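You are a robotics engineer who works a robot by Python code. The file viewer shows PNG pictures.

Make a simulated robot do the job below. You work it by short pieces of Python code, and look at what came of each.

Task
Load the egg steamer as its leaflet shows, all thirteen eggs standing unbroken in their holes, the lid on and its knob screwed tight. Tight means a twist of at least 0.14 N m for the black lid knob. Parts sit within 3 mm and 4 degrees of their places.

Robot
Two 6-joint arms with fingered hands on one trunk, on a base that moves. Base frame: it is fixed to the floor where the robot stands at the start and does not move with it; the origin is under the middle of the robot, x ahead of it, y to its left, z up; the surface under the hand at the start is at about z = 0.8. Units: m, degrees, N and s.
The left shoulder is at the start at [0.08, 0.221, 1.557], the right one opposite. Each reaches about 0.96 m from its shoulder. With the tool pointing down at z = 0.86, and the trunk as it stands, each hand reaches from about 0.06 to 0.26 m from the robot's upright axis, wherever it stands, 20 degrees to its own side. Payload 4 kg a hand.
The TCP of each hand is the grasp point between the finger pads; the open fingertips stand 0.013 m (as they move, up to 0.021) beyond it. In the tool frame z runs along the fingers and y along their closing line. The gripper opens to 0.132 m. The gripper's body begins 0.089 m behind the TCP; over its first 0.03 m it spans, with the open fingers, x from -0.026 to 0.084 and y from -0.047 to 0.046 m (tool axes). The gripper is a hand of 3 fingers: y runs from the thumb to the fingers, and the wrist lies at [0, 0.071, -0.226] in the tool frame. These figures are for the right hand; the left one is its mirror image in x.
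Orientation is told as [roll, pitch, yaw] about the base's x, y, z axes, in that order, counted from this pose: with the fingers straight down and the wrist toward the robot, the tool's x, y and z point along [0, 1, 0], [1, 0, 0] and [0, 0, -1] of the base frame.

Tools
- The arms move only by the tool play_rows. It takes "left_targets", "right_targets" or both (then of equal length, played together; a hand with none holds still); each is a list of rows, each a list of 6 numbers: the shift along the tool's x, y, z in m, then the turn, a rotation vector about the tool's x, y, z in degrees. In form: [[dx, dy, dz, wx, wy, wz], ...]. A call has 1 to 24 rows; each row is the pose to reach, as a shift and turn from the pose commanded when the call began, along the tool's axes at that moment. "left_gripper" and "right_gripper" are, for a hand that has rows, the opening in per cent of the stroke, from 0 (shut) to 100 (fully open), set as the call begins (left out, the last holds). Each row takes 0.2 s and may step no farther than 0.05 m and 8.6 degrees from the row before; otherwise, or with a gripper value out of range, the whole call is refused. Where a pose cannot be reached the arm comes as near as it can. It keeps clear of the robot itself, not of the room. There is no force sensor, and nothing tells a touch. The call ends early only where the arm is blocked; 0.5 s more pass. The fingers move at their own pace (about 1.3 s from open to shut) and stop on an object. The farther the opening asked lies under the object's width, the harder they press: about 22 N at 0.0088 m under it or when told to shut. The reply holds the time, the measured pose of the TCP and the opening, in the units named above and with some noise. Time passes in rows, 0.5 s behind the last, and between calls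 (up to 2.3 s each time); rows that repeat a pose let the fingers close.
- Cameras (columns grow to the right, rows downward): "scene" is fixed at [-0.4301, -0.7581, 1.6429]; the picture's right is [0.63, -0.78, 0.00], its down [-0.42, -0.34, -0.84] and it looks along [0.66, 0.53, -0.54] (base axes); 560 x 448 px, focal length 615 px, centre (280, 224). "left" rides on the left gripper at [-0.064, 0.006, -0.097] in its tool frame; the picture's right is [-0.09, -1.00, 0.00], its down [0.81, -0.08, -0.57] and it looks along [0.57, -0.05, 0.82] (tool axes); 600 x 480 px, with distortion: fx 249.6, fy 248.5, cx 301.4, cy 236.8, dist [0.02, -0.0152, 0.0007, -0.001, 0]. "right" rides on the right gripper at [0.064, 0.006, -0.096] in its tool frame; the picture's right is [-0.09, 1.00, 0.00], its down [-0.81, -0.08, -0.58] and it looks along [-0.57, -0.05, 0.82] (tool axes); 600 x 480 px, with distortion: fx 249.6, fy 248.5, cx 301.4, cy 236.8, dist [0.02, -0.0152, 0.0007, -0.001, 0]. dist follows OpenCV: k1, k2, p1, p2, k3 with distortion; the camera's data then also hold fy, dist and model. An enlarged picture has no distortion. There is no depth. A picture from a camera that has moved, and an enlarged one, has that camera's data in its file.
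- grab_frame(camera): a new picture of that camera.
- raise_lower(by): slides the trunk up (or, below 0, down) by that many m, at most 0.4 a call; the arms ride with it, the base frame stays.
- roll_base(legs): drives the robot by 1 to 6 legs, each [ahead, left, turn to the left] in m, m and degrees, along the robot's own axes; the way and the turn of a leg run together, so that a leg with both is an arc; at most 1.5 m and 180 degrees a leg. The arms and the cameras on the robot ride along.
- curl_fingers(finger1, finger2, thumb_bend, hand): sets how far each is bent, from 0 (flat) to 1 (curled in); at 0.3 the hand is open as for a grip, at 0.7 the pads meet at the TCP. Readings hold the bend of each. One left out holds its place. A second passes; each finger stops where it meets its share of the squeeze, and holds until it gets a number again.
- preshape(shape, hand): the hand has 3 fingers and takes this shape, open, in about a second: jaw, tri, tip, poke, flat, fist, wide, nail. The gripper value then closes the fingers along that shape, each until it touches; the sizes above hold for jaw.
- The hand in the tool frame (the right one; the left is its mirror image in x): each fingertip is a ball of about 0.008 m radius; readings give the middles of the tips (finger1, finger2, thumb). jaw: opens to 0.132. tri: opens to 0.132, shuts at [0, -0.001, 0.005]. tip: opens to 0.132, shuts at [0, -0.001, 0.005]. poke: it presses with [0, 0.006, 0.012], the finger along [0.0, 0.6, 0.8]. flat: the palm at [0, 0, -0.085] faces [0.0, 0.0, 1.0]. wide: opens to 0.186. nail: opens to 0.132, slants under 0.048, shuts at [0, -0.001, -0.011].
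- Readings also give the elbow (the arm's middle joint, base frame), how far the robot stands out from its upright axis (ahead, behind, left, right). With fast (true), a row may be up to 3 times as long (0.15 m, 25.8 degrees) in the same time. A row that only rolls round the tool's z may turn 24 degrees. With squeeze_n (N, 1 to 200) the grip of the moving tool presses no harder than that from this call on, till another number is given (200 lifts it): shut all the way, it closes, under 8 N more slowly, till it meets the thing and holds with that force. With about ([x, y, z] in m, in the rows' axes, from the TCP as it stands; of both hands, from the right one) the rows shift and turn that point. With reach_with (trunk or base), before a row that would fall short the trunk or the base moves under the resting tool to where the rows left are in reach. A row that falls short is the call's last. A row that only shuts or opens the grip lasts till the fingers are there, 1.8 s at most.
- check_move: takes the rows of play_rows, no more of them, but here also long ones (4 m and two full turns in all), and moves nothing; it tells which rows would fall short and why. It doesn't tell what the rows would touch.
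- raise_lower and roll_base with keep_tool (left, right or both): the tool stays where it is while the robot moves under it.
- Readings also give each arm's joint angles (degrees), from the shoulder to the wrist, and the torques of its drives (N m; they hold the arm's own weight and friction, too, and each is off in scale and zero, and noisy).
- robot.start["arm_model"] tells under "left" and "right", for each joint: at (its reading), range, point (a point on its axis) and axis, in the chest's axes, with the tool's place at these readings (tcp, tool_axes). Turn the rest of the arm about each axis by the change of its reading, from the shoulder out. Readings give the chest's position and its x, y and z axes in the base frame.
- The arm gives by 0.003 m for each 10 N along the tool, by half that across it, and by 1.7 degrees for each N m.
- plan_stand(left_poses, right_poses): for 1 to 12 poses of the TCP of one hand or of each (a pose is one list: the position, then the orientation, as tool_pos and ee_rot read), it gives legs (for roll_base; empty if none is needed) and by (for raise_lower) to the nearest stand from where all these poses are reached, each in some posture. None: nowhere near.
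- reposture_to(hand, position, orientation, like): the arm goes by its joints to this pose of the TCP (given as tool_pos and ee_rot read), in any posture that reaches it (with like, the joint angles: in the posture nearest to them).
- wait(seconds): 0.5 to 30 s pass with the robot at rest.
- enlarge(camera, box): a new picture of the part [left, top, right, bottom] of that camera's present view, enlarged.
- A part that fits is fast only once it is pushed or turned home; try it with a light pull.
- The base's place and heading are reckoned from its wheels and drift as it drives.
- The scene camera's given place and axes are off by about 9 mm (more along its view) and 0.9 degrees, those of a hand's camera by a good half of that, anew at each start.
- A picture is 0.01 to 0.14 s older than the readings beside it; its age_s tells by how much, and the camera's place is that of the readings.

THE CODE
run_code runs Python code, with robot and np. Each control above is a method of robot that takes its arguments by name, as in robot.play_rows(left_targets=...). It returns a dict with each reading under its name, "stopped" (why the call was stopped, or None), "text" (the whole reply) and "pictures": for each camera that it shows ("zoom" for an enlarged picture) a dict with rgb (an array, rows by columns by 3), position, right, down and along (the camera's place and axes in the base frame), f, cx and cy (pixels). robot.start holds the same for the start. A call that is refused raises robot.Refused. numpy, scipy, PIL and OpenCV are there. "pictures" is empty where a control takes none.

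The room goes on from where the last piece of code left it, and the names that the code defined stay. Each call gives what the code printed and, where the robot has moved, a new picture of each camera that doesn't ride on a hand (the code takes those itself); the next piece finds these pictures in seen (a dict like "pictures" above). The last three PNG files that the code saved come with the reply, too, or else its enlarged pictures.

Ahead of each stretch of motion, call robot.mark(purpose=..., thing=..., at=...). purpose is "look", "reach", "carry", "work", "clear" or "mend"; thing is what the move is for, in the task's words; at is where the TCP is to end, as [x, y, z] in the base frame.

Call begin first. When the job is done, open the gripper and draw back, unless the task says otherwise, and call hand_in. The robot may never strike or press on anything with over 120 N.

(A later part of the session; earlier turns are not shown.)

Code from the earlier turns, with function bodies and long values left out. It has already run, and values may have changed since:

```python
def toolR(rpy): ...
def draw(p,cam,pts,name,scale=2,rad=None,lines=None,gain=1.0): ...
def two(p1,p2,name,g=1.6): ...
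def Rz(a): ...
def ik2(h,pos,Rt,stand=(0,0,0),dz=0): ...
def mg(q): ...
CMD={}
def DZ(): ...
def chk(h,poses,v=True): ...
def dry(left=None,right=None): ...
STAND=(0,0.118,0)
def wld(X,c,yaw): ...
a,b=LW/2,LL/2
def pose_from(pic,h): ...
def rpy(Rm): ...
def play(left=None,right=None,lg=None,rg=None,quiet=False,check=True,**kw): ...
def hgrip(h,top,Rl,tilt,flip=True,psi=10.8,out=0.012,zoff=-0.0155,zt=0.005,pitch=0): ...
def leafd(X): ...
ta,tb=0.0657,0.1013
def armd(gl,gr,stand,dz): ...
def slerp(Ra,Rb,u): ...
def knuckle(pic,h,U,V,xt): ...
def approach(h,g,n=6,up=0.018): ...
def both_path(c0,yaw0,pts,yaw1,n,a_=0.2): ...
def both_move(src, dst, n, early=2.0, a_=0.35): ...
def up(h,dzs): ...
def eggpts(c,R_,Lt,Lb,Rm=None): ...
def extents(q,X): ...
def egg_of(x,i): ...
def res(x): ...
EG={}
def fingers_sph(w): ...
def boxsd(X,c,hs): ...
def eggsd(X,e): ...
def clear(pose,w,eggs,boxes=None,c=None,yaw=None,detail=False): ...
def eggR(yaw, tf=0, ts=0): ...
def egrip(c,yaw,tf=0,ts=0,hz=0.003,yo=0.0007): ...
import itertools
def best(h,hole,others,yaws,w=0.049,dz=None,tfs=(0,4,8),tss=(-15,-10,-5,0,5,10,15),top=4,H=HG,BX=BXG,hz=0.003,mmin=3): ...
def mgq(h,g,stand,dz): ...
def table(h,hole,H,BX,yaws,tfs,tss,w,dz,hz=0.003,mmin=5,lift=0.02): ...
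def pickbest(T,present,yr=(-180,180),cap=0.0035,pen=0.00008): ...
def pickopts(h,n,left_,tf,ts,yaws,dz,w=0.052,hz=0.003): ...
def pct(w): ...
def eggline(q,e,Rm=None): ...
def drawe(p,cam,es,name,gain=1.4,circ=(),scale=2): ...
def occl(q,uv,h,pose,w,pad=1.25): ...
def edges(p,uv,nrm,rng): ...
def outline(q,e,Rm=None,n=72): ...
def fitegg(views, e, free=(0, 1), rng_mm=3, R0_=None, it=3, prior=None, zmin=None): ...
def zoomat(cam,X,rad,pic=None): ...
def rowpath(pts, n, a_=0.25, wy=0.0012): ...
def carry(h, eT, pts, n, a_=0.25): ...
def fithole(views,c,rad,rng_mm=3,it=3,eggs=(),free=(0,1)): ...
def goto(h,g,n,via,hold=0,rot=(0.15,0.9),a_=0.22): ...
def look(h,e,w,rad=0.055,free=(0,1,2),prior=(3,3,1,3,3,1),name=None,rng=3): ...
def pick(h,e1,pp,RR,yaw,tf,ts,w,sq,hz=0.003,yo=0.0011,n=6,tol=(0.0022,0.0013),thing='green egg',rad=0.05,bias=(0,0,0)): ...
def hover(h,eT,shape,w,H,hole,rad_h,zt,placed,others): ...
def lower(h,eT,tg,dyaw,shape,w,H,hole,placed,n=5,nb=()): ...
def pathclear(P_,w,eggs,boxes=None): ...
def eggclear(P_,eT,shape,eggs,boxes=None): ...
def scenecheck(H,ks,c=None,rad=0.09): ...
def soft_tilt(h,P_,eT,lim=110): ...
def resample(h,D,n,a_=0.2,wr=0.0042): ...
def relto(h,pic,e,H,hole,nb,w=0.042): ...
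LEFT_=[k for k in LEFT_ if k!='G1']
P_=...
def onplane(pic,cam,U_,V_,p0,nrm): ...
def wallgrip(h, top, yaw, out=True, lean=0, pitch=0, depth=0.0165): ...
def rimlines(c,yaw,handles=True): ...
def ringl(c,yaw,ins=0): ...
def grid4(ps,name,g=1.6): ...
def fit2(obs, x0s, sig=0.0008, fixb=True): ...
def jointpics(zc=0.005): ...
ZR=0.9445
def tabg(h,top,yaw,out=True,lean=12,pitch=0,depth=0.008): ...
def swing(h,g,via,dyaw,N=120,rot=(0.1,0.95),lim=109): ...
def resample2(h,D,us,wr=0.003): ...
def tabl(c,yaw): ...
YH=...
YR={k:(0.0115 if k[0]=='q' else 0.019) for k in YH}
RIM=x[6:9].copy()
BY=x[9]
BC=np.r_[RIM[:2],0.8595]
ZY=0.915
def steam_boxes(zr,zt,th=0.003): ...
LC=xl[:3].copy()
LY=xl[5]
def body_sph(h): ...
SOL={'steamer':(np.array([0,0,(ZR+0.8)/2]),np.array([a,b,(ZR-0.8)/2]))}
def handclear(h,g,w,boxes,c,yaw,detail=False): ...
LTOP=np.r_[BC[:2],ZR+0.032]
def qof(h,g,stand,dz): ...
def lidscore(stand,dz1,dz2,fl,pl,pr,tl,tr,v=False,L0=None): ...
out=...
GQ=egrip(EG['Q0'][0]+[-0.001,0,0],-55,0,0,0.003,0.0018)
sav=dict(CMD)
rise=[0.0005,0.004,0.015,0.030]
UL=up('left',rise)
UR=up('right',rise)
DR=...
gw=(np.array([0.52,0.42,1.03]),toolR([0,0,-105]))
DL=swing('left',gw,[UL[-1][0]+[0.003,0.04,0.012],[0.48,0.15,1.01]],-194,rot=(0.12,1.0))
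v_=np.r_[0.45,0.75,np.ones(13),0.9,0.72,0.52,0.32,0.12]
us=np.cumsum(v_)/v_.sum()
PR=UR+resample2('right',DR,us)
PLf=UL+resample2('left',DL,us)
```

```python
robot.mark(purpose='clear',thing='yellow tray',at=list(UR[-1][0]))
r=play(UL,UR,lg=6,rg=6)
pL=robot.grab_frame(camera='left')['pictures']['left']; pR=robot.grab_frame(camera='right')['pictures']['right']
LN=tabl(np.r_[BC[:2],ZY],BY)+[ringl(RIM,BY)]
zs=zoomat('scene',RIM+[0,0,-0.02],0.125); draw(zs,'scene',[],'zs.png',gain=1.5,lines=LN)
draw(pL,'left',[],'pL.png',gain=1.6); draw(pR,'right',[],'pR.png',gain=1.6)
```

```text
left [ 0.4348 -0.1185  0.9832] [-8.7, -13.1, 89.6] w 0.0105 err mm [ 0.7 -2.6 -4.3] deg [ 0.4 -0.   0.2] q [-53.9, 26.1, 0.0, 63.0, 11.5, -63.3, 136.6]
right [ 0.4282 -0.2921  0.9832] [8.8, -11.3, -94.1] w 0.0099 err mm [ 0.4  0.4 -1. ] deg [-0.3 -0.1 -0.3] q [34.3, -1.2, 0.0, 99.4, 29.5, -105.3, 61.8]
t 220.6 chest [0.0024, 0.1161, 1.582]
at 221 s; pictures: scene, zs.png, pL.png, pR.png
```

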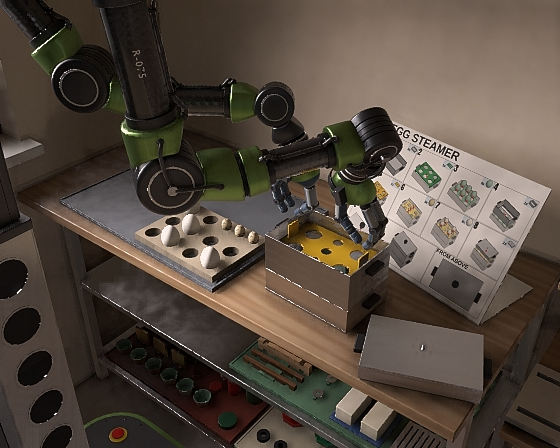

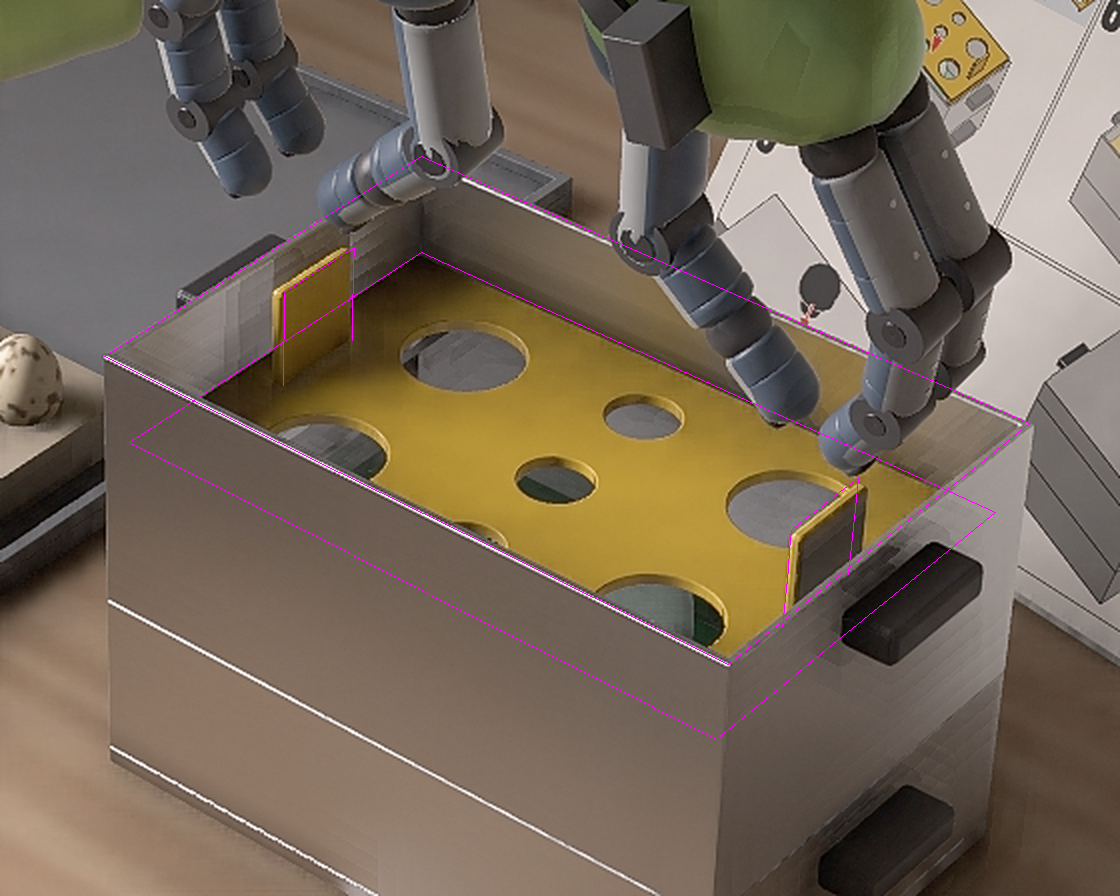

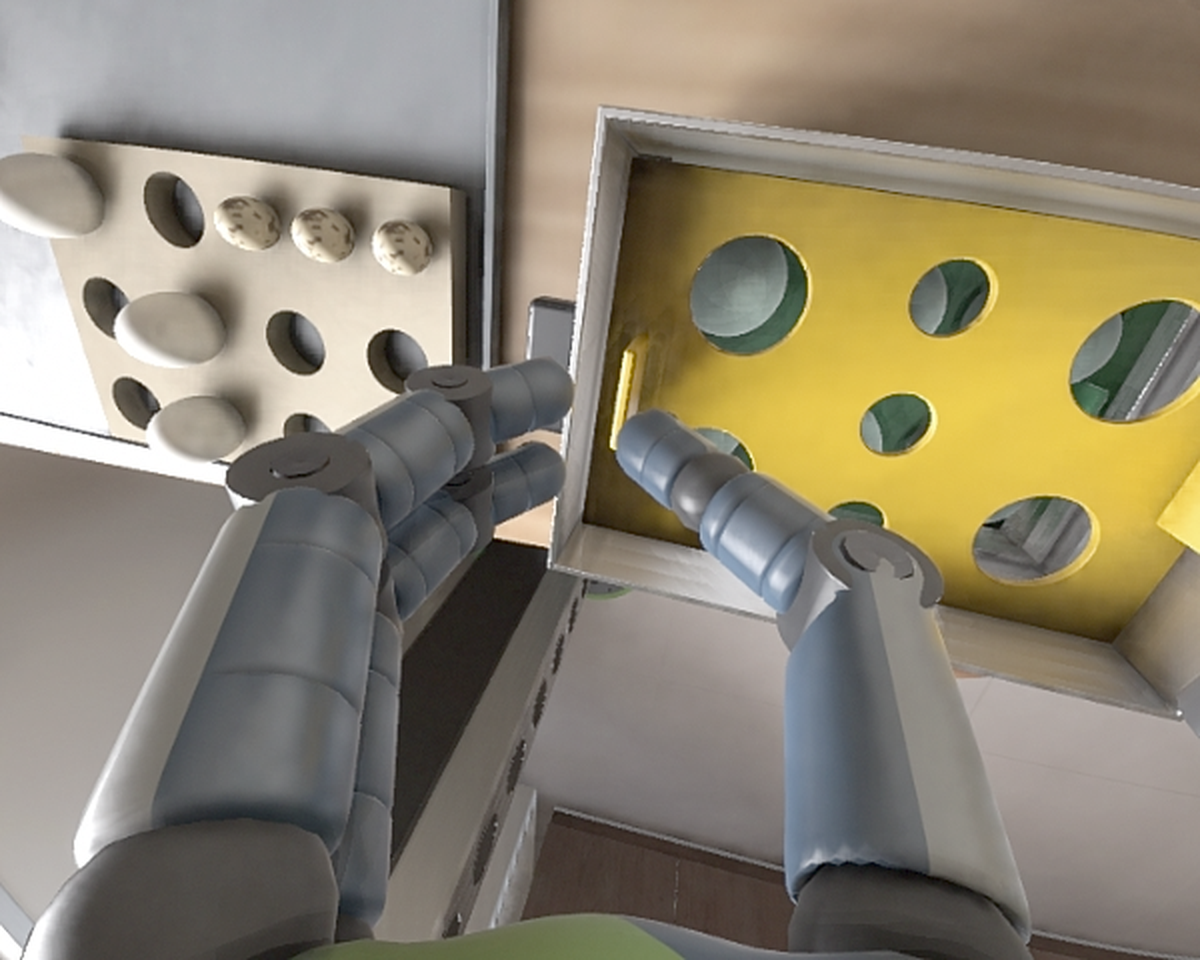

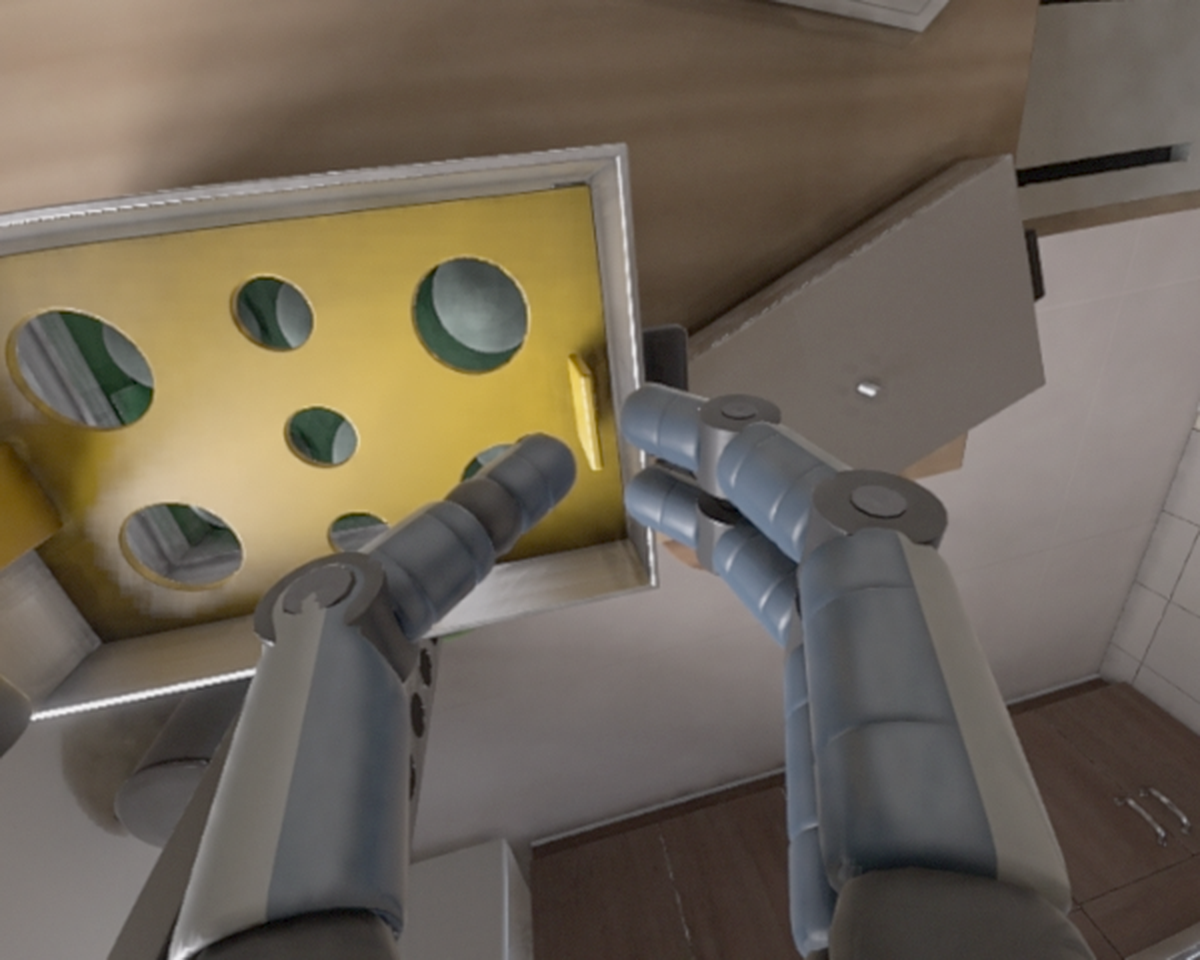

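```python
h3=lambda k:[*YH[k],0]
obs=[(0,zs,'scene',464,356,h3('f+')),(0,zs,'scene',556,480,h3('qm')),(0,zs,'scene',643,416,h3('qf')),(1,zs,'scene',105,357,[-a,b,0]),(1,zs,'scene',730,665,[-a,-b,0]),(1,zs,'scene',1034,425,[a,-b,0]),
(0,pL,'left',634,157,[ta,tb,0]),(0,pL,'left',751,294,h3('f+')),(0,pL,'left',953,297,h3('qf')),(0,pL,'left',899,424,h3('qm')),(1,pL,'left',599,106,[a,b,0]),(1,pL,'left',548,567,[-a,b,0]),(1,pL,'left',1181,718,[-a,-b,0]),
(0,pR,'right',589,184,[ta,-tb,0]),(0,pR,'right',471,315,h3('f-')),(0,pR,'right',272,313,h3('qf')),(0,pR,'right',321,436,h3('qm')),(1,pR,'right',627,144,[a,-b,0]),(1,pR,'right',657,586,[-a,-b,0]),(1,pR,'right',31,719,[-a,b,0])]
x=fit2(obs,np.r_[BC[:2],ZY,0,0,BY,RIM,BY])
assert abs(x[2]-ZY)<0.003 and np.abs(x[3:5]).max()<1.5
YT=x[:3].copy(); YTY=x[5]; ZY=YT[2]
HY={k:((wld([*YH[k],0.0083],YT,YTY),0.013,0.0168,0.0149) if k[0]=='q' else (wld([*YH[k],0.0135],YT,YTY),0.0214,0.0293,0.0246)) for k in YH}; BXY=steam_boxes(ZR,ZY)
v_=np.r_[0.15,0.45,0.75,np.ones(13),0.9,0.72,0.52,0.32,0.12]; us=np.cumsum(v_)/v_.sum()
PR=resample2('right',DR,us); PLf=resample2('left',DL,us)
robot.mark(purpose='reach',thing='quail egg',at=list(GQ[0]))
r=play(PLf,PR,rg=pct(0.031),fast=True)
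e1,t1,pp,RR,pR,zr=look('right',EG['Q0'],0.030,rad=0.035,name='zr.png',rng=2.5)
```

```text
res [0.1 0.2 0.3 0.2 0.1 0.9 0.5 0.8 0.1 0.2 0.5 0.4 0.6 0.3 0.4 0.2 0.2 0.8 0.4 0.1]
held [ 0.4315 -0.2071  0.9147 -0.1978  0.0963 -2.7524] fixed [ 0.4327 -0.2071  0.9445 -2.9069] cams [-1.2  0.1  0.5 -0.5 -0.4  0.2]
left [0.519  0.4184 1.0292] [-0.2, 0.3, -104.7] w 0.0106 err mm [-1.  -1.6 -0.8] deg [0.3 0.1 0.3] q [1.3, 6.0, 0.0, 97.5, -38.5, -90.3, -110.8]
right [0.4621 0.02   0.8737] [0.0, -0.2, -55.1] w 0.0287 err mm [-0.4  1.   0.2] deg [-0.2 -0.1 -0.1] q [-8.6, 10.0, 0.0, 66.2, 35.2, -95.1, 60.9]
t 226.1 chest [0.0037, 0.1189, 1.5814]
fit [-0.19 -1.47 -0.74  0.    0.    0.  ] n 77 inl 64 med 0.11
egg in tool [-1.   2.  37.9] hand-cmd [ 1.4 -0.7 -0.3]
at 226 s; pictures: scene, zr.png
```

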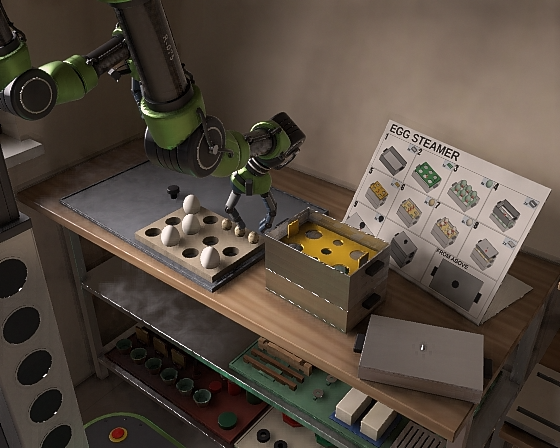

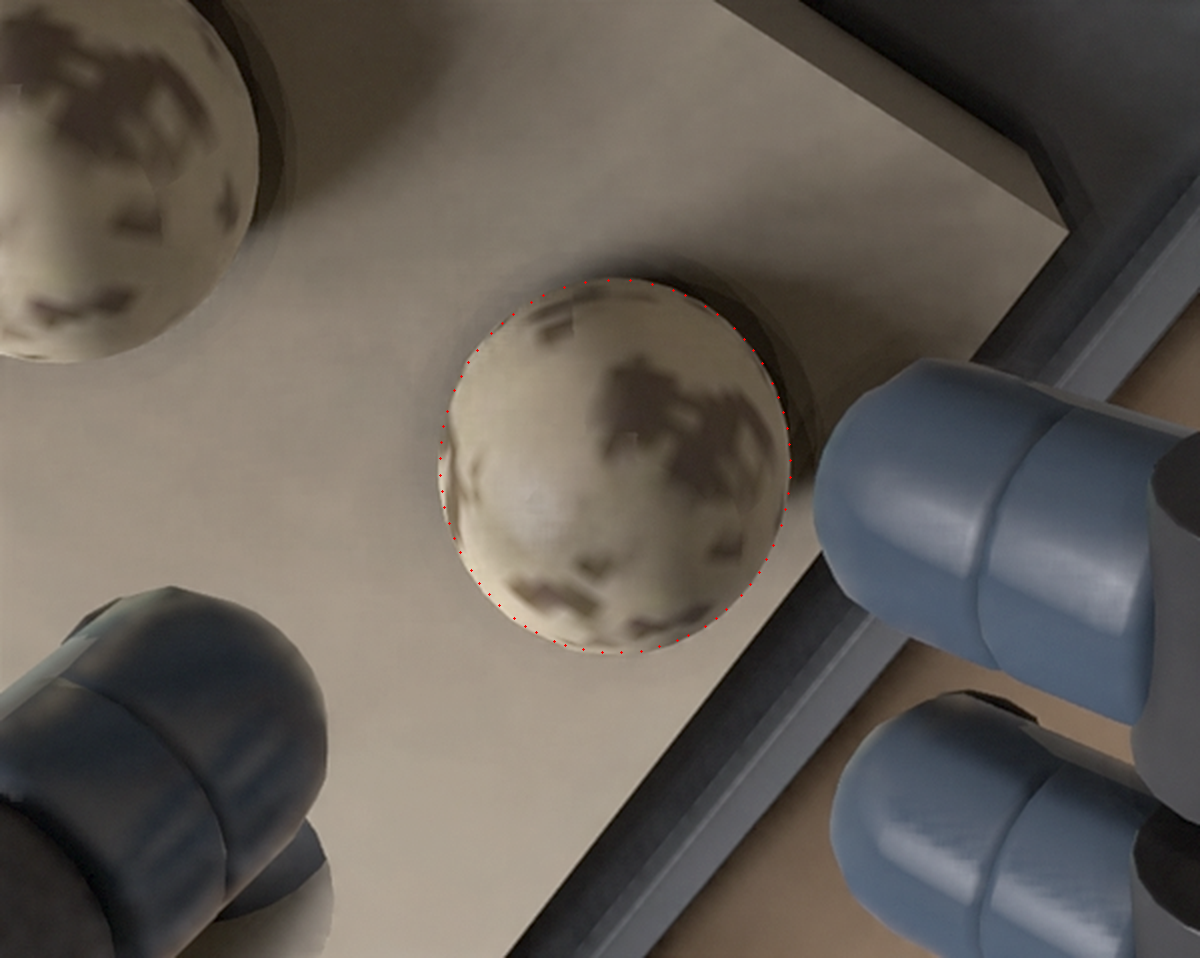

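```python
def pick(h,e1,pp,RR,yaw,tf,ts,w,sq,hz=0.003,yo=0.0011,n=6,tol=(0.0022,0.0013,0.0025),rad=0.05,bias=(0,0,0),up_=0.025,rng=3):
    CMD[h]=(pp,RR); g=egrip(e1[0],yaw,tf,ts,hz,yo); want=g[1].T@(e1[0]-g[0]); g=(g[0]+np.array(bias),g[1])
    kw={'lg' if h=='left' else 'rg':pct(w)} if w else {}
    r=play(**{h:approach(h,g,n=n,up=up_)},quiet=True,**kw); wo=r[h+'_width']
    e,t,pp,RR,pic,z=look(h,e1,wo,rad=rad,rng=rng); d=t-want; print('off',np.round(d*1000,1),'w',wo)
    e5,x5=fitegg([(z,h,(h,(pp,RR),wo))],e[:4],free=(0,1,2,3,4),prior=[2,2,2,5,5,1],rng_mm=1.5); z0=z
    CMD[h]=(pp,RR)
    if (np.abs(d)>np.array(tol)).any():
        if np.linalg.norm(d)>0.005: drawe(z,h,[e],'zr.png'); raise RuntimeError('far off')
        play(**{h:[(pp+RR@d,RR)]},quiet=True); e,t,pp,RR,pic,z0=look(h,e,wo,rad=rad,rng=rng); CMD[h]=(pp,RR); print('off',np.round((t-want)*1000,1))
    r=play(**{h:[(pp,RR)],('lg' if h=='left' else 'rg'):0},squeeze_n=sq,quiet=True,check=False); print('grip w',r[h+'_width'],r[h+'_fingertips'])
    e2,t2,pp,RR,pic,z=look(h,e,r[h+'_width']+0.002,rad=rad,free=(0,1,2,3,4),prior=[2,2,2,5,5,1],rng=rng); CMD[h]=(pp,RR); two(z0,z,'zg.png')
    return e2,t2,r[h+'_width'],x5[3:5]
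e2,eT,wg,tb0=pick('right',e1,pp,RR,-55,0,0,None,2.5,hz=0.0025,yo=0.0018,n=5,tol=(0.0013,0.001,0.002),rad=0.032,up_=0.018,rng=2.2)
```

```text
fit [-0.49  1.65 -0.41  0.    0.    0.  ] n 78 inl 58 med 0.11
egg in tool [1.  0.8 7.6] hand-cmd [-0.7  0.3  0.2]
off [ 1.  -1.   0.6] w 0.0287
fit [-0.15 -0.08 -0.32  2.48 -0.3   0.  ] n 78 inl 61 med 0.08
grip w 0.0155 [[0.012, 0.016, 0.0056], [-0.0124, 0.0172, 0.0049], [0.0005, -0.018, 0.0049]]
fit [ 0.3  -0.32  0.29  8.15  7.06  0.  ] n 38 inl 24 med 0.12
egg in tool [0.9 1.5 7.3] hand-cmd [ 0.   0.2 -0. ]
at 229 s; pictures: scene, zg.png
```

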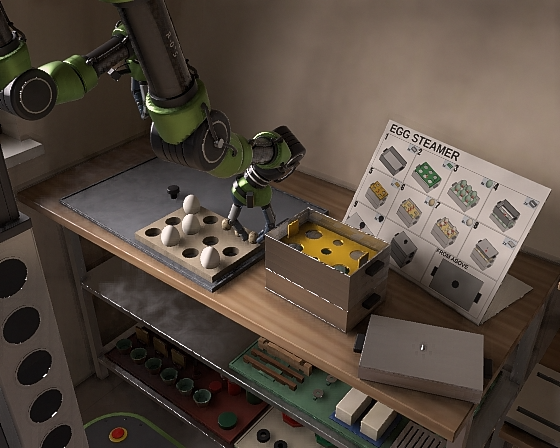

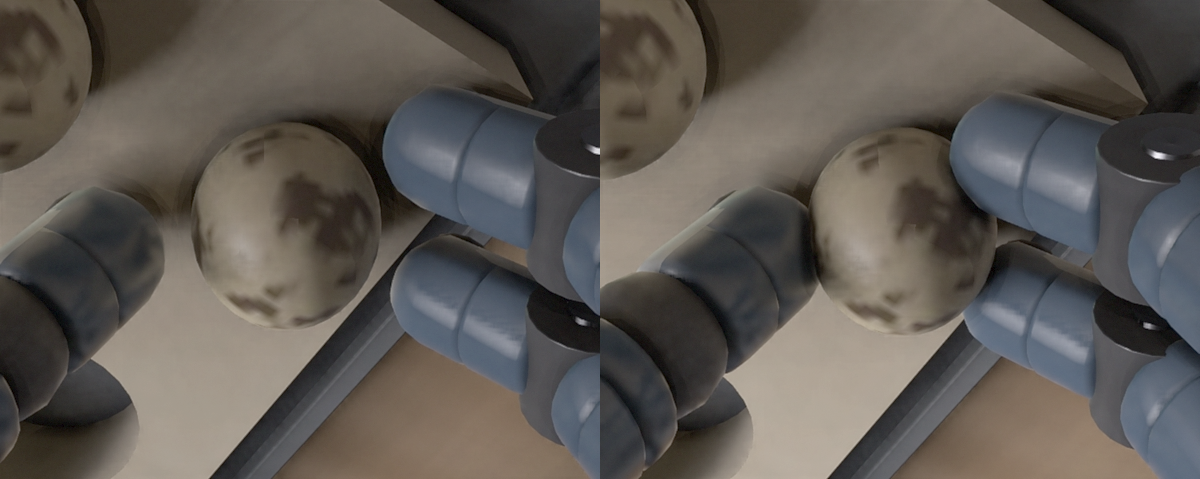

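```python
assert 0.013<wg<0.02
LEFT_=[k for k in LEFT_ if k!='Q0']; PY=[]; BXQ={n:v for n,v in BXY.items() if n!='tray'}
for yw in (-90,-95,-100,-105): print(yw,clear(egrip(HY['qn'][0],yw,0,0,0.0025,0.0018),0.025,{},BXQ,BC,BY,True))
def toTier(h,eT,c0,hh,dy,n,shape,w,env,extra=0,top=0.058,hov=0.018,lift=0.02):
    zt=hh[2]+top
    pts=[np.r_[c0+[0,0,lift],0],np.r_[c0+[-0.002,-0.008,0.06],dy*0.1],np.r_[(c0[0]+hh[0])/2,-0.035,zt-0.012,dy*0.55+extra*0.6],np.r_[hh[0]+0.002,min(hh[1]+0.022,-0.11),zt,dy+extra],np.r_[hh+[0,0,0.036],dy+extra*0.5],np.r_[hh+[0,0,hov],dy]]
    P_=resample(h,carry(h,eT,pts,100),n,0.22); m=chk(h,P_); c1=pathclear(P_,w,env,BXQ); c2=eggclear(P_,eT,shape,env,BXQ); c3=[round(handclear(h,g,w,{k:v for k,v in SOL.items() if k!='steamer'},BC,BY)*1000) for g in P_]; print(c1,c2,min(c3))
    assert m>2 and min(c1)>3 and min(c2)>4 and min(c3)>5
    return P_
hh=HY['qn'][0]+[-0.001,0,0]; env={k:EG[k] for k in LEFT_}
P_=toTier('right',eT,e2[0],hh,-40,18,EG['Q0'][1:],0.017,env,extra=-8)
robot.mark(purpose='carry',thing='quail egg',at=list(hh+[0,0,0.007]))
r=play(right=P_)
YR={k:(0.0112 if k[0]=='q' else 0.0185) for k in YH}
e3,eT,off=hover('right',eT,EG['Q0'][1:],wg,HY,'qn',YR,ZY,PY,['qm','qf'])
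```

```text
-90 side-1:f5.9 tab+1:t42.6 tab-1:f42.7 end+1:t49.2
-95 side-1:f3.0 tab+1:t40.4 tab-1:f42.6 end+1:t49.2
-100 side-1:f0.2 tab+1:t38.8 tab-1:f42.9 end+1:t49.5
-105 side-1:f-2.4 tab+1:t37.8 tab-1:f43.8 end+1:t50.1
right n 18 step [0.031 5.705] margins [24, 22, 19, 16, 15, 14, 14, 15, 15, 15, 15, 14, 13, 10, 8, 8, 8, 8]
[11, 14, 27, 48, 50, 50, 50, 48, 38, 27, 25, 29, 33, 32, 19, 7, 3, 3] [18, 20, 30, 49, 50, 50, 50, 50, 45, 27, 18, 24, 32, 30, 20, 13, 12, 12] 35
Traceback (most recent call last):
  File "code140", line 11, in <module>
    P_=toTier('right',eT,e2[0],hh,-40,18,EG['Q0'][1:],0.017,env,extra=-8)
  File "code140", line 8, in toTier
    assert m>2 and min(c1)>3 and min(c2)>4 and min(c3)>5
           ^^^^^^^^^^^^^^^^^^^^^^^^^^^^^^^^^^^^^^^^^^^^^
AssertionError
at 229 s; pictures: none, as the robot has not moved
```

```python
def toTier(h,eT,c0,hh,dy,n,shape,w,env,extra=0,top=0.058,hov=0.018,lift=0.02):
    zt=hh[2]+top
    pts=[np.r_[c0+[0,0,lift],0],np.r_[c0+[-0.002,-0.008,0.06],dy*0.1],np.r_[(c0[0]+hh[0])/2,-0.035,zt-0.012,dy*0.55+extra*0.6],np.r_[hh[0]+0.002,min(hh[1]+0.022,-0.11),zt,dy+extra],np.r_[hh+[0,0,0.036],dy+extra*0.3],np.r_[hh+[0,0,hov],dy]]
    P_=resample(h,carry(h,eT,pts,100),n,0.22); m=chk(h,P_); c1=pathclear(P_,w,env,BXQ); c2=eggclear(P_,eT,shape,env,BXQ); c3=[round(handclear(h,g,w,{k:v for k,v in SOL.items() if k!='steamer'},BC,BY)*1000) for g in P_]; print(c1,c2,min(c3))
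    assert m>2 and min(c1)>3 and min(c2)>4 and min(c3)>5
    return P_
P_=toTier('right',eT,e2[0],HY['qn'][0],-34.5,18,EG['Q0'][1:],0.017,env,extra=-10)
robot.mark(purpose='carry',thing='quail egg',at=list(hh+[0,0,0.007]))
r=play(right=P_)
YR={k:(0.0112 if k[0]=='q' else 0.0185) for k in YH}
e3,eT,off=hover('right',eT,EG['Q0'][1:],wg,HY,'qn',YR,ZY,PY,['qm','qf'])
```

```text
right n 18 step [0.03  5.542] margins [24, 22, 19, 16, 14, 13, 13, 14, 14, 14, 13, 12, 10, 8, 5, 5, 5, 5]
[11, 14, 26, 49, 50, 50, 50, 47, 36, 26, 25, 30, 33, 32, 20, 10, 6, 6] [18, 20, 29, 49, 50, 50, 50, 50, 43, 25, 18, 25, 32, 30, 21, 14, 13, 13] 35
right [ 0.3892 -0.2038  0.947 ] [0.0, 0.1, -89.3] w 0.0154 err mm [-0.5 -0.1 -1.3] deg [ 0.1 -0.1 -0.2] q [29.3, -4.3, 0.0, 95.6, 36.4, -109.7, 67.0]
t 233.1 chest [0.0032, 0.1181, 1.582]
fit [  0.96  -0.57  -0.09 -11.5  -12.8    0.  ] n 39 inl 32 med 0.15
egg in tool [1.8 2.  7.4] hand-cmd [-2.4 -0.1 -0.7]
qn hole [-1.92  0.29  0.    0.  ] n 38 inl 29 med 0.10
qm hole [-2.1   0.62  0.    0.  ] n 90 inl 74 med 0.12
qf hole [-2.02  0.65  0.    0.  ] n 55 inl 52 med 0.06
at 233 s; pictures: scene, zr.png
```

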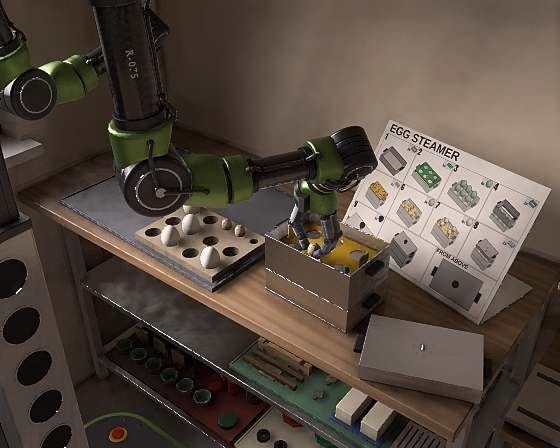

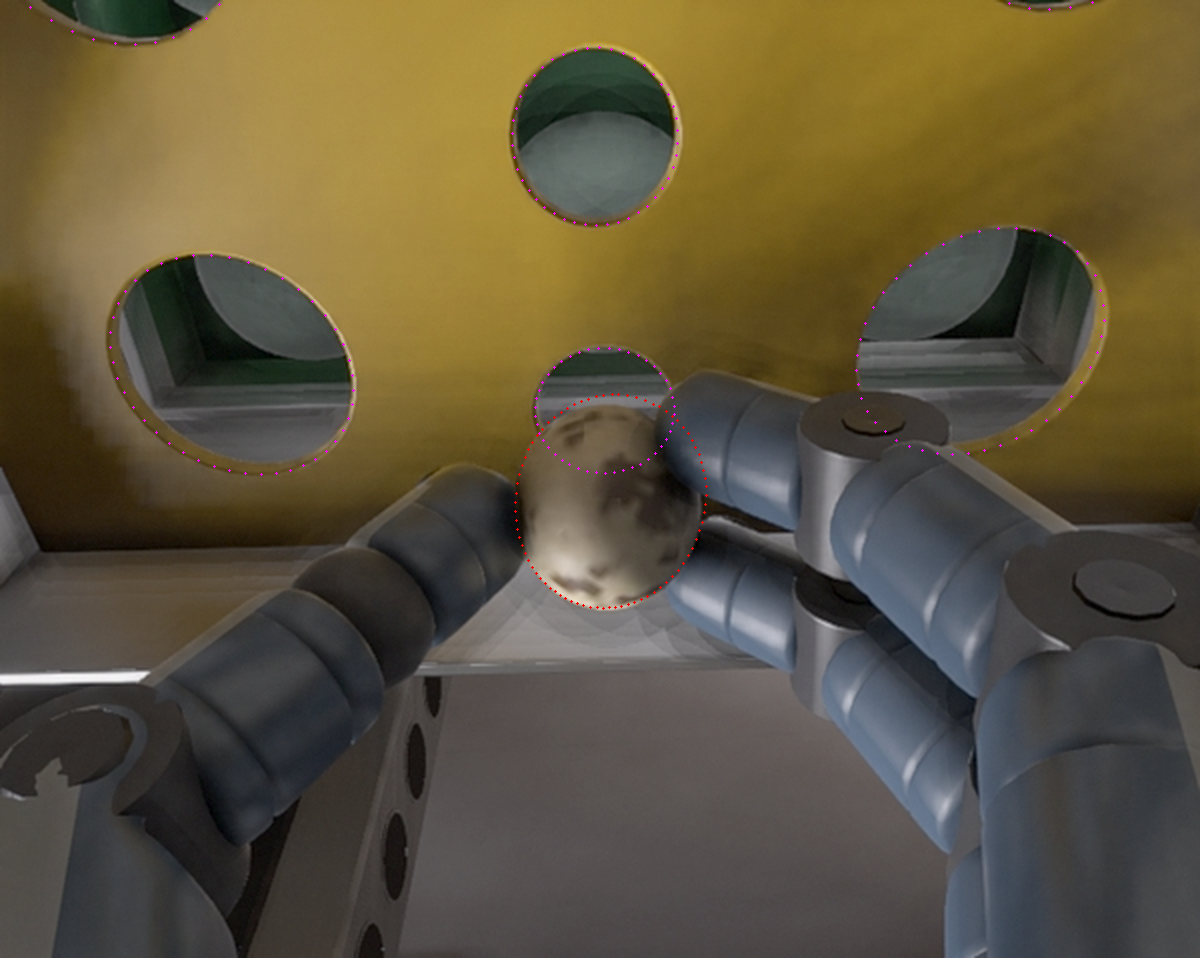

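```python
def inhand(h,eT0,shape,w,rad=0.032,name=None):
    pic=robot.grab_frame(camera=h)['pictures'][h]; pp,RR=pose_from(pic,h); z=zoomat(h,pp+RR@eT0,rad,pic)
    e,_=fitegg([(z,h,(h,(pp,RR),w+0.002))],(pp+RR@eT0,*shape),free=(0,1,2),prior=[1,1,0.7,1,1,1],rng_mm=0.9); t=RR.T@(e[0]-pp); print('egg in tool',np.round(t*1000,1))
    if name: drawe(z,h,[e],name)
    return e,t,pic,z
e3,eT,pR,z1=inhand('right',np.array([0.0009,0.0015,0.0073]),EG['Q0'][1:],wg,name='zq.png')
assert np.linalg.norm(eT-[0.0009,0.0015,0.0073])<0.0012
o_=(off['qm']+off['qf']+off['qn'])/3; tg=HY['qn'][0]+o_+[-0.0005,-0.0002,-0.0006]
P_=carry('right',eT,[np.r_[tg+[0,0,0.009],0],np.r_[tg,0]],5,0.4); r=play(right=P_)
e4,t4,pR,z2=inhand('right',eT,EG['Q0'][1:],wg)
def holesoff(h,pic,ks,eggs,w):
    oc=(h,pose_from(pic,h),w+0.002); o=[]
    for k in ks:
        c=np.r_[HY[k][0][:2],ZY]; print(k,end=' '); o.append(fithole([(pic,h,oc)],c,YR[k],eggs=eggs)-c)
    return np.mean(o,0)
o2=holesoff('right',pR,['qm','qf'],[e4],wg); print('egg vs hole',np.round((e4[0]-HY['qn'][0]-o2)*1000,1)); two(z1,z2,'zl.png')
```

```text
fit [0.35 0.23 0.51 0.   0.   0.  ] n 39 inl 33 med 0.09
egg in tool [1.3 1.3 6.8]
right [ 0.3882 -0.2043  0.9297] [0.1, 0.1, -89.3] w 0.0156 err mm [ 1.4 -0.7  0.5] deg [-0.1 -0.2  0.1] q [29.4, -4.1, 0.0, 92.4, 35.8, -107.3, 65.1]
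t 234.4 chest [0.0036, 0.1184, 1.5821]
fit [ 0.61 -0.15  0.96  0.    0.    0.  ] n 39 inl 34 med 0.15
egg in tool [1.9 1.4 5.8]
qm hole [-1.31  1.05  0.    0.  ] n 90 inl 69 med 0.14
qf hole [-1.23  0.96  0.    0.  ] n 51 inl 51 med 0.08
egg vs hole [ 1.4 -0.4  1.5]
at 234 s; pictures: scene, zq.png, zl.png
```

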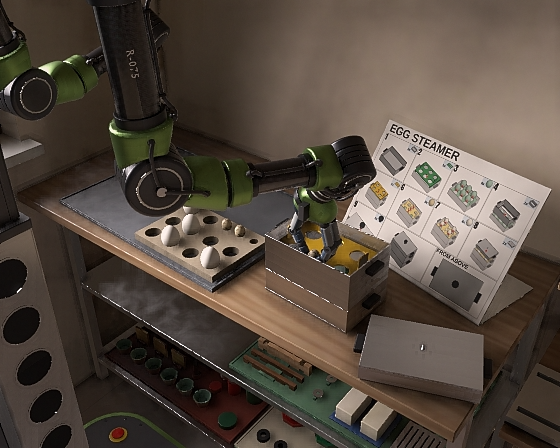

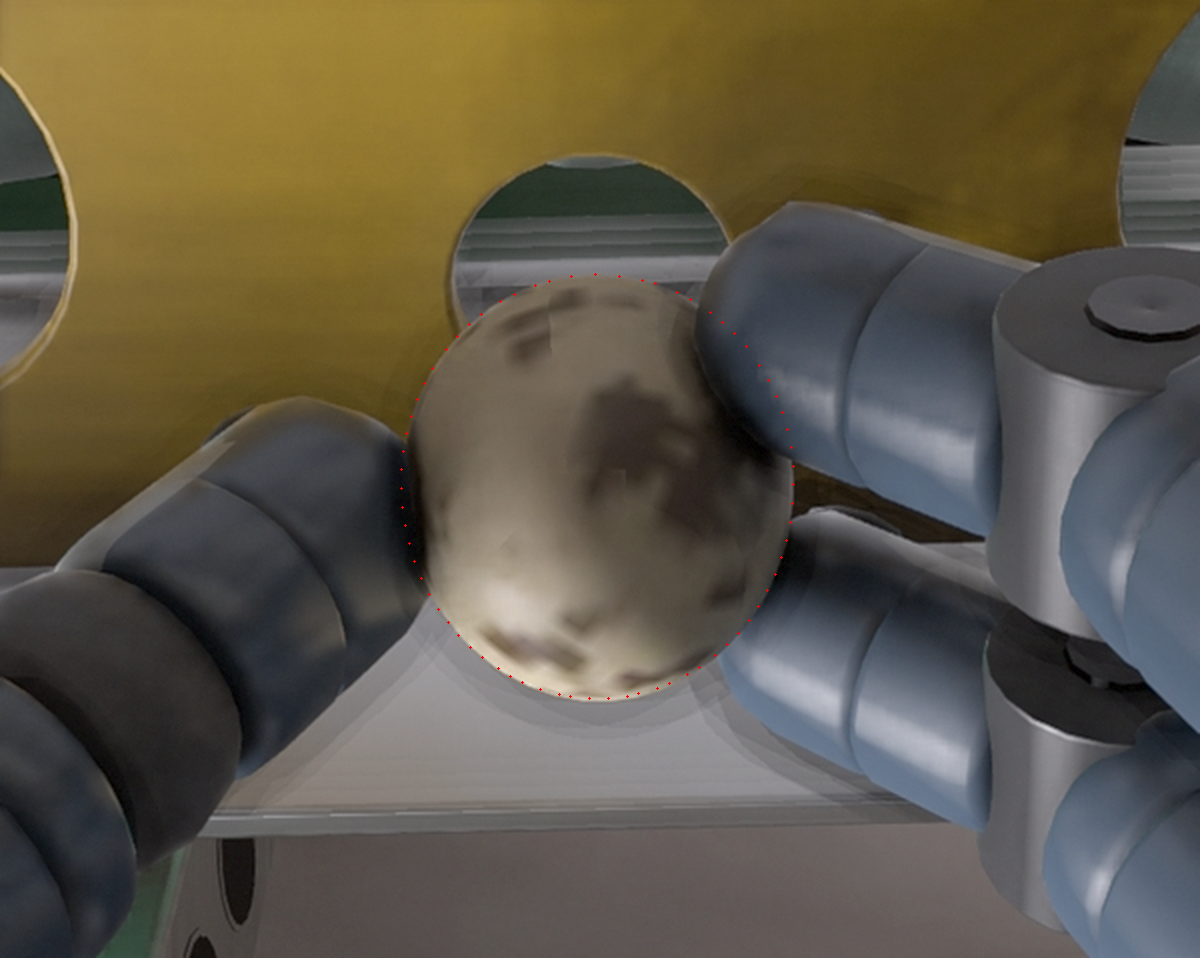

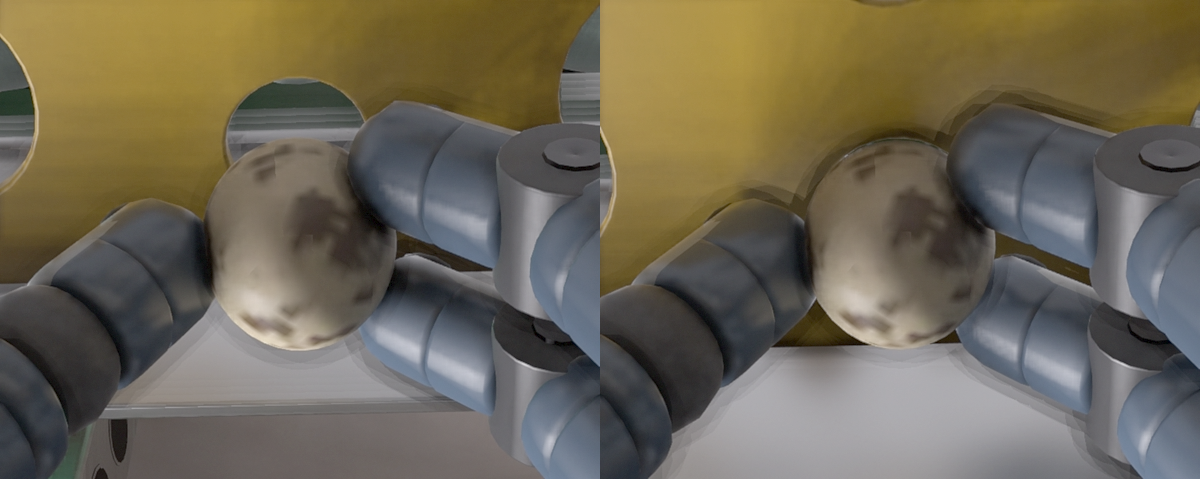

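```python
def toCarton(h,g,n,env,w,hov=0.03,rise=0.025,top=0.052,extra=0,rot=(0.25,0.97)):
    p0,R0_=CMD[h]
    D_=goto(h,(g[0]+[0,0,hov],g[1]),100,[p0+[0,0,rise],p0+[0,0.022,top],[(p0[0]+g[0][0])/2,max(-0.06,p0[1]+0.06),p0[2]+top-0.002],g[0]+[0,-0.012,hov+0.04]],rot=rot)
    if extra: D_=[(p,Rz(extra*np.clip((p[2]-p0[2]-0.015)/0.03,0,1)*np.clip((0.0-p[1])/0.1,0,1))@Rm) for p,Rm in D_]
    P_=[CMD[h]]+resample(h,D_,n,0.22); m=chk(h,P_); c1=pathclear(P_,w,env,BXQ); c3=[round(handclear(h,g_,w,{k:v for k,v in SOL.items() if k!='steamer'},BC,BY)*1000) for g_ in P_]; print(c1,min(c3))
    assert m>2 and min(c1[3:])>1 and min(c3)>5
    return P_
PY.append('qn'); env={**{k:HY[k] for k in PY},**{k:EG[k] for k in LEFT_}}
GQ=egrip(EG['Q1'][0]+[-0.001,-0.0005,0],-55,0,0,0.0025,0.0018)
P_=toCarton('right',GQ,18,env,0.026,extra=-10)
robot.mark(purpose='reach',thing='quail egg',at=list(GQ[0]))
r=play(right=P_,rg=pct(0.0275))
e1,t1,pp,RR,pR,zr=look('right',EG['Q1'],0.028,rad=0.035,name='zr.png',rng=2.5)
zs=zoomat('scene',HY['qn'][0]+[0.02,0,0],0.05); drawe(zs,'scene',[HY['qn']],'zs.png')
```

```text
right n 19 step [0.033 6.095] margins [8, 7, 6, 7, 8, 11, 14, 16, 15, 14, 13, 12, 12, 13, 15, 18, 21, 23, 24]
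[0, 1, 3, 4, 17, 24, 25, 22, 22, 26, 37, 48, 50, 50, 50, 45, 29, 19, 15] 32
right [0.4641 0.0643 0.8727] [-0.2, -0.3, -55.2] w 0.0256 err mm [ 0.   1.9 -0.3] deg [-0.4 -0.  -0.2] q [-14.5, 11.9, 0.0, 63.5, 36.7, -91.2, 65.2]
t 239.3 chest [0.0028, 0.119, 1.5818]
fit [-1.13 -1.25 -1.98  0.    0.    0.  ] n 70 inl 54 med 0.14
egg in tool [-0.7  2.3 37.7] hand-cmd [ 0.2  0.3 -1.3]
at 239 s; pictures: scene, zr.png, zs.png
```

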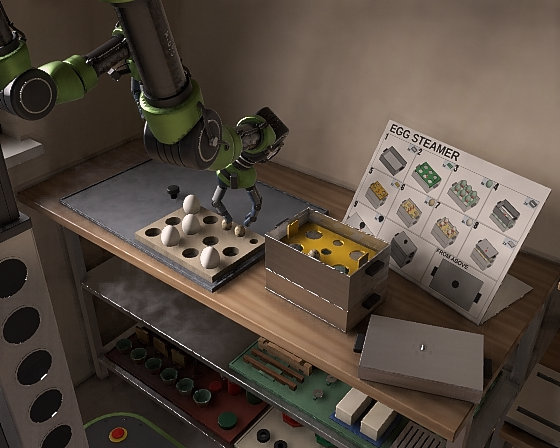

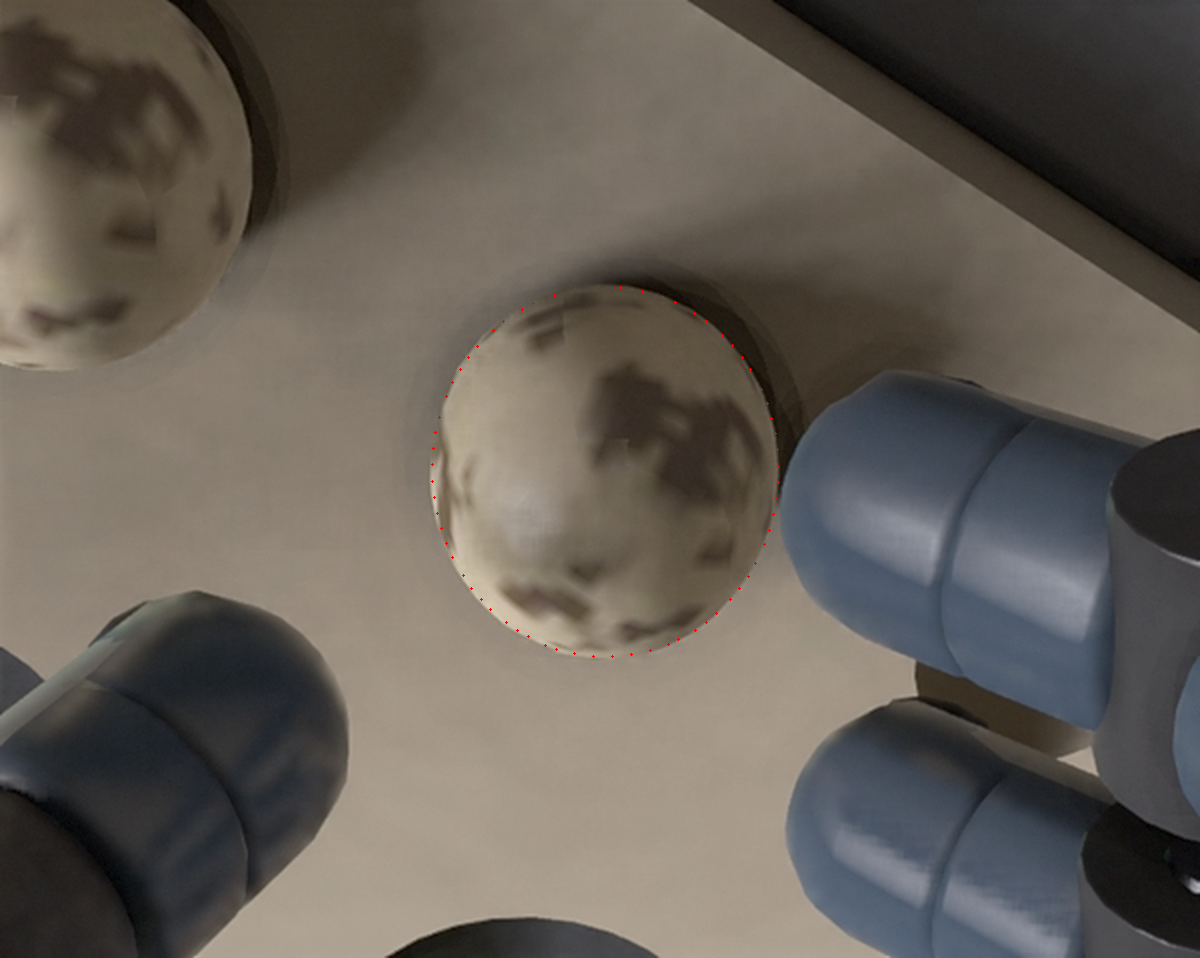

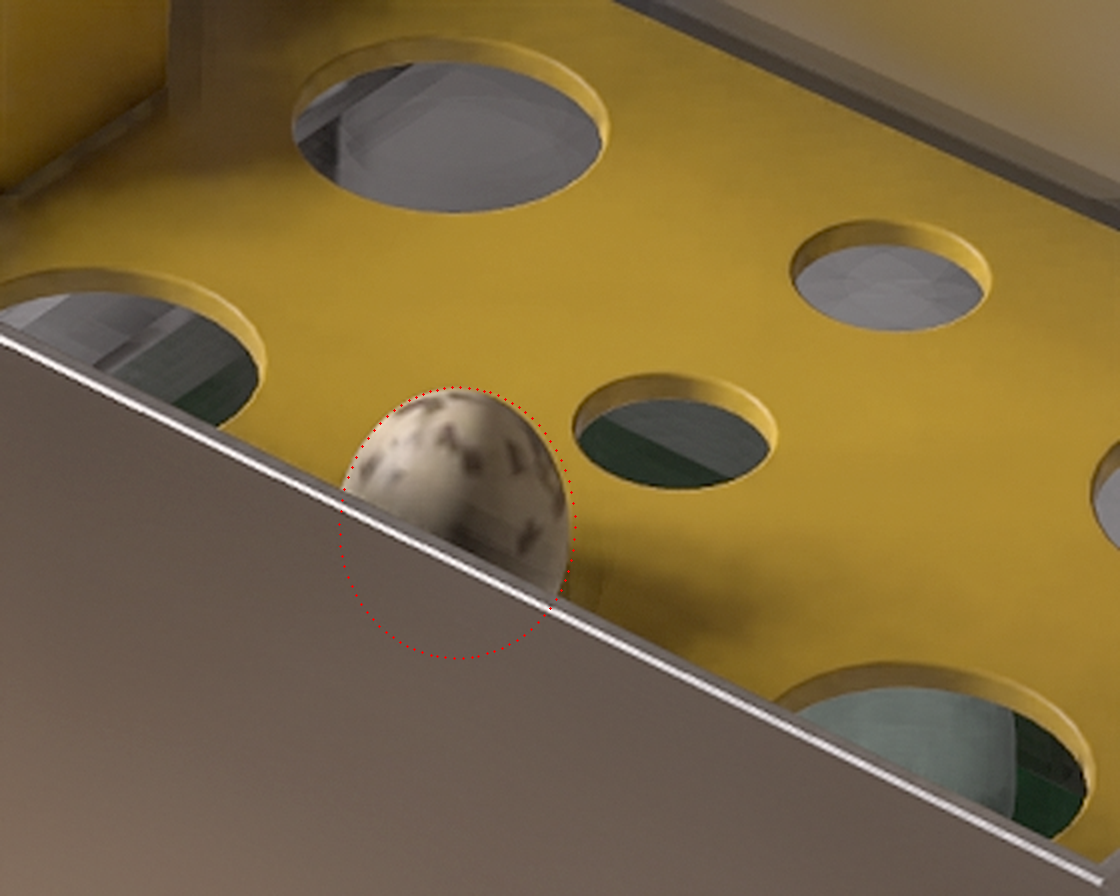

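```python
e2,eT,wg,tb0=pick('right',e1,pp,RR,-55,0,0,0.0312,2.5,hz=0.0025,yo=0.0016,n=5,tol=(0.0014,0.0011,0.002),rad=0.032,up_=0.018,rng=2.2)
assert 0.013<wg<0.02
e2,eT,_,_=inhand('right',np.array([eT[0]*0.7,0.0015,eT[2]]),EG['Q1'][1:],wg)
LEFT_=[k for k in LEFT_ if k!='Q1']; env={**{k:HY[k] for k in PY},**{k:EG[k] for k in LEFT_}}
P_=toTier('right',eT,e2[0],HY['qm'][0]+[-0.0005,0,0],-38,18,EG['Q1'][1:],0.017,env,extra=-4)
robot.mark(purpose='carry',thing='quail egg',at=list(HY['qm'][0]+[0,0,0.007]))
r=play(right=P_)
e3,t3,pR,z1=inhand('right',eT,EG['Q1'][1:],wg); CMD['right']=pose_from(pR,'right')
z_=zoomat('right',CMD['right'][0]+[0,0,-0.015],0.07,pR)
o_=holesoff('right',z_,['qm','qf'],[e3],wg); drawe(z_,'right',[e3,(HY['qn'][0]+o_,)+HY['qn'][1:]],'zr.png',circ=[(np.r_[HY[k][0][:2],ZY]+o_,YR[k]) for k in HY])
```

```text
fit [0.06 1.68 0.49 0.   0.   0.  ] n 73 inl 61 med 0.09
egg in tool [0.3 1.5 6.9] hand-cmd [-0.1  1.4  0.4]
off [ 0.3 -0.1 -0.1] w 0.0286
fit [-0.09 -0.04 -0.22  1.2  -1.38  0.  ] n 72 inl 60 med 0.08
grip w 0.0183 [[0.0124, 0.0169, 0.0045], [-0.0114, 0.0179, 0.0052], [0.0, -0.0185, 0.004]]
fit [-0.55 -0.12 -0.4   5.86  2.61  0.  ] n 46 inl 39 med 0.12
egg in tool [-0.4  1.4  7.2] hand-cmd [ 0.1  0.2 -0.1]
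fit [0.08 0.06 0.52 0.   0.   0.  ] n 43 inl 31 med 0.22
egg in tool [-0.2  1.5  6.7]
right n 18 step [0.03  4.282] margins [28, 26, 23, 20, 18, 16, 15, 14, 13, 13, 12, 12, 11, 9, 7, 8, 9, 9]
[10, 13, 25, 47, 50, 50, 50, 50, 42, 27, 24, 28, 28, 44, 35, 24, 18, 16] [18, 20, 29, 48, 50, 50, 50, 50, 50, 31, 18, 17, 29, 49, 35, 24, 19, 18] 33
right [ 0.4317 -0.2088  0.9495] [0.4, 0.4, -92.7] w 0.0183 err mm [ 0.4 -3.1  1.8] deg [ 0.1 -0.2  0.1] q [27.3, 1.1, 0.0, 89.9, 38.0, -106.0, 71.1]
t 246.1 chest [0.0036, 0.1178, 1.5815]
fit [ 1.15 -0.18  1.83  0.    0.    0.  ] n 42 inl 41 med 0.06
egg in tool [1.  1.6 4.9]
qm hole [-1.12  0.53  0.    0.  ] n 43 inl 43 med 0.15
qf hole [-1.02  0.49  0.    0.  ] n 90 inl 67 med 0.17
at 246 s; pictures: scene, zg.png, zr.png
```

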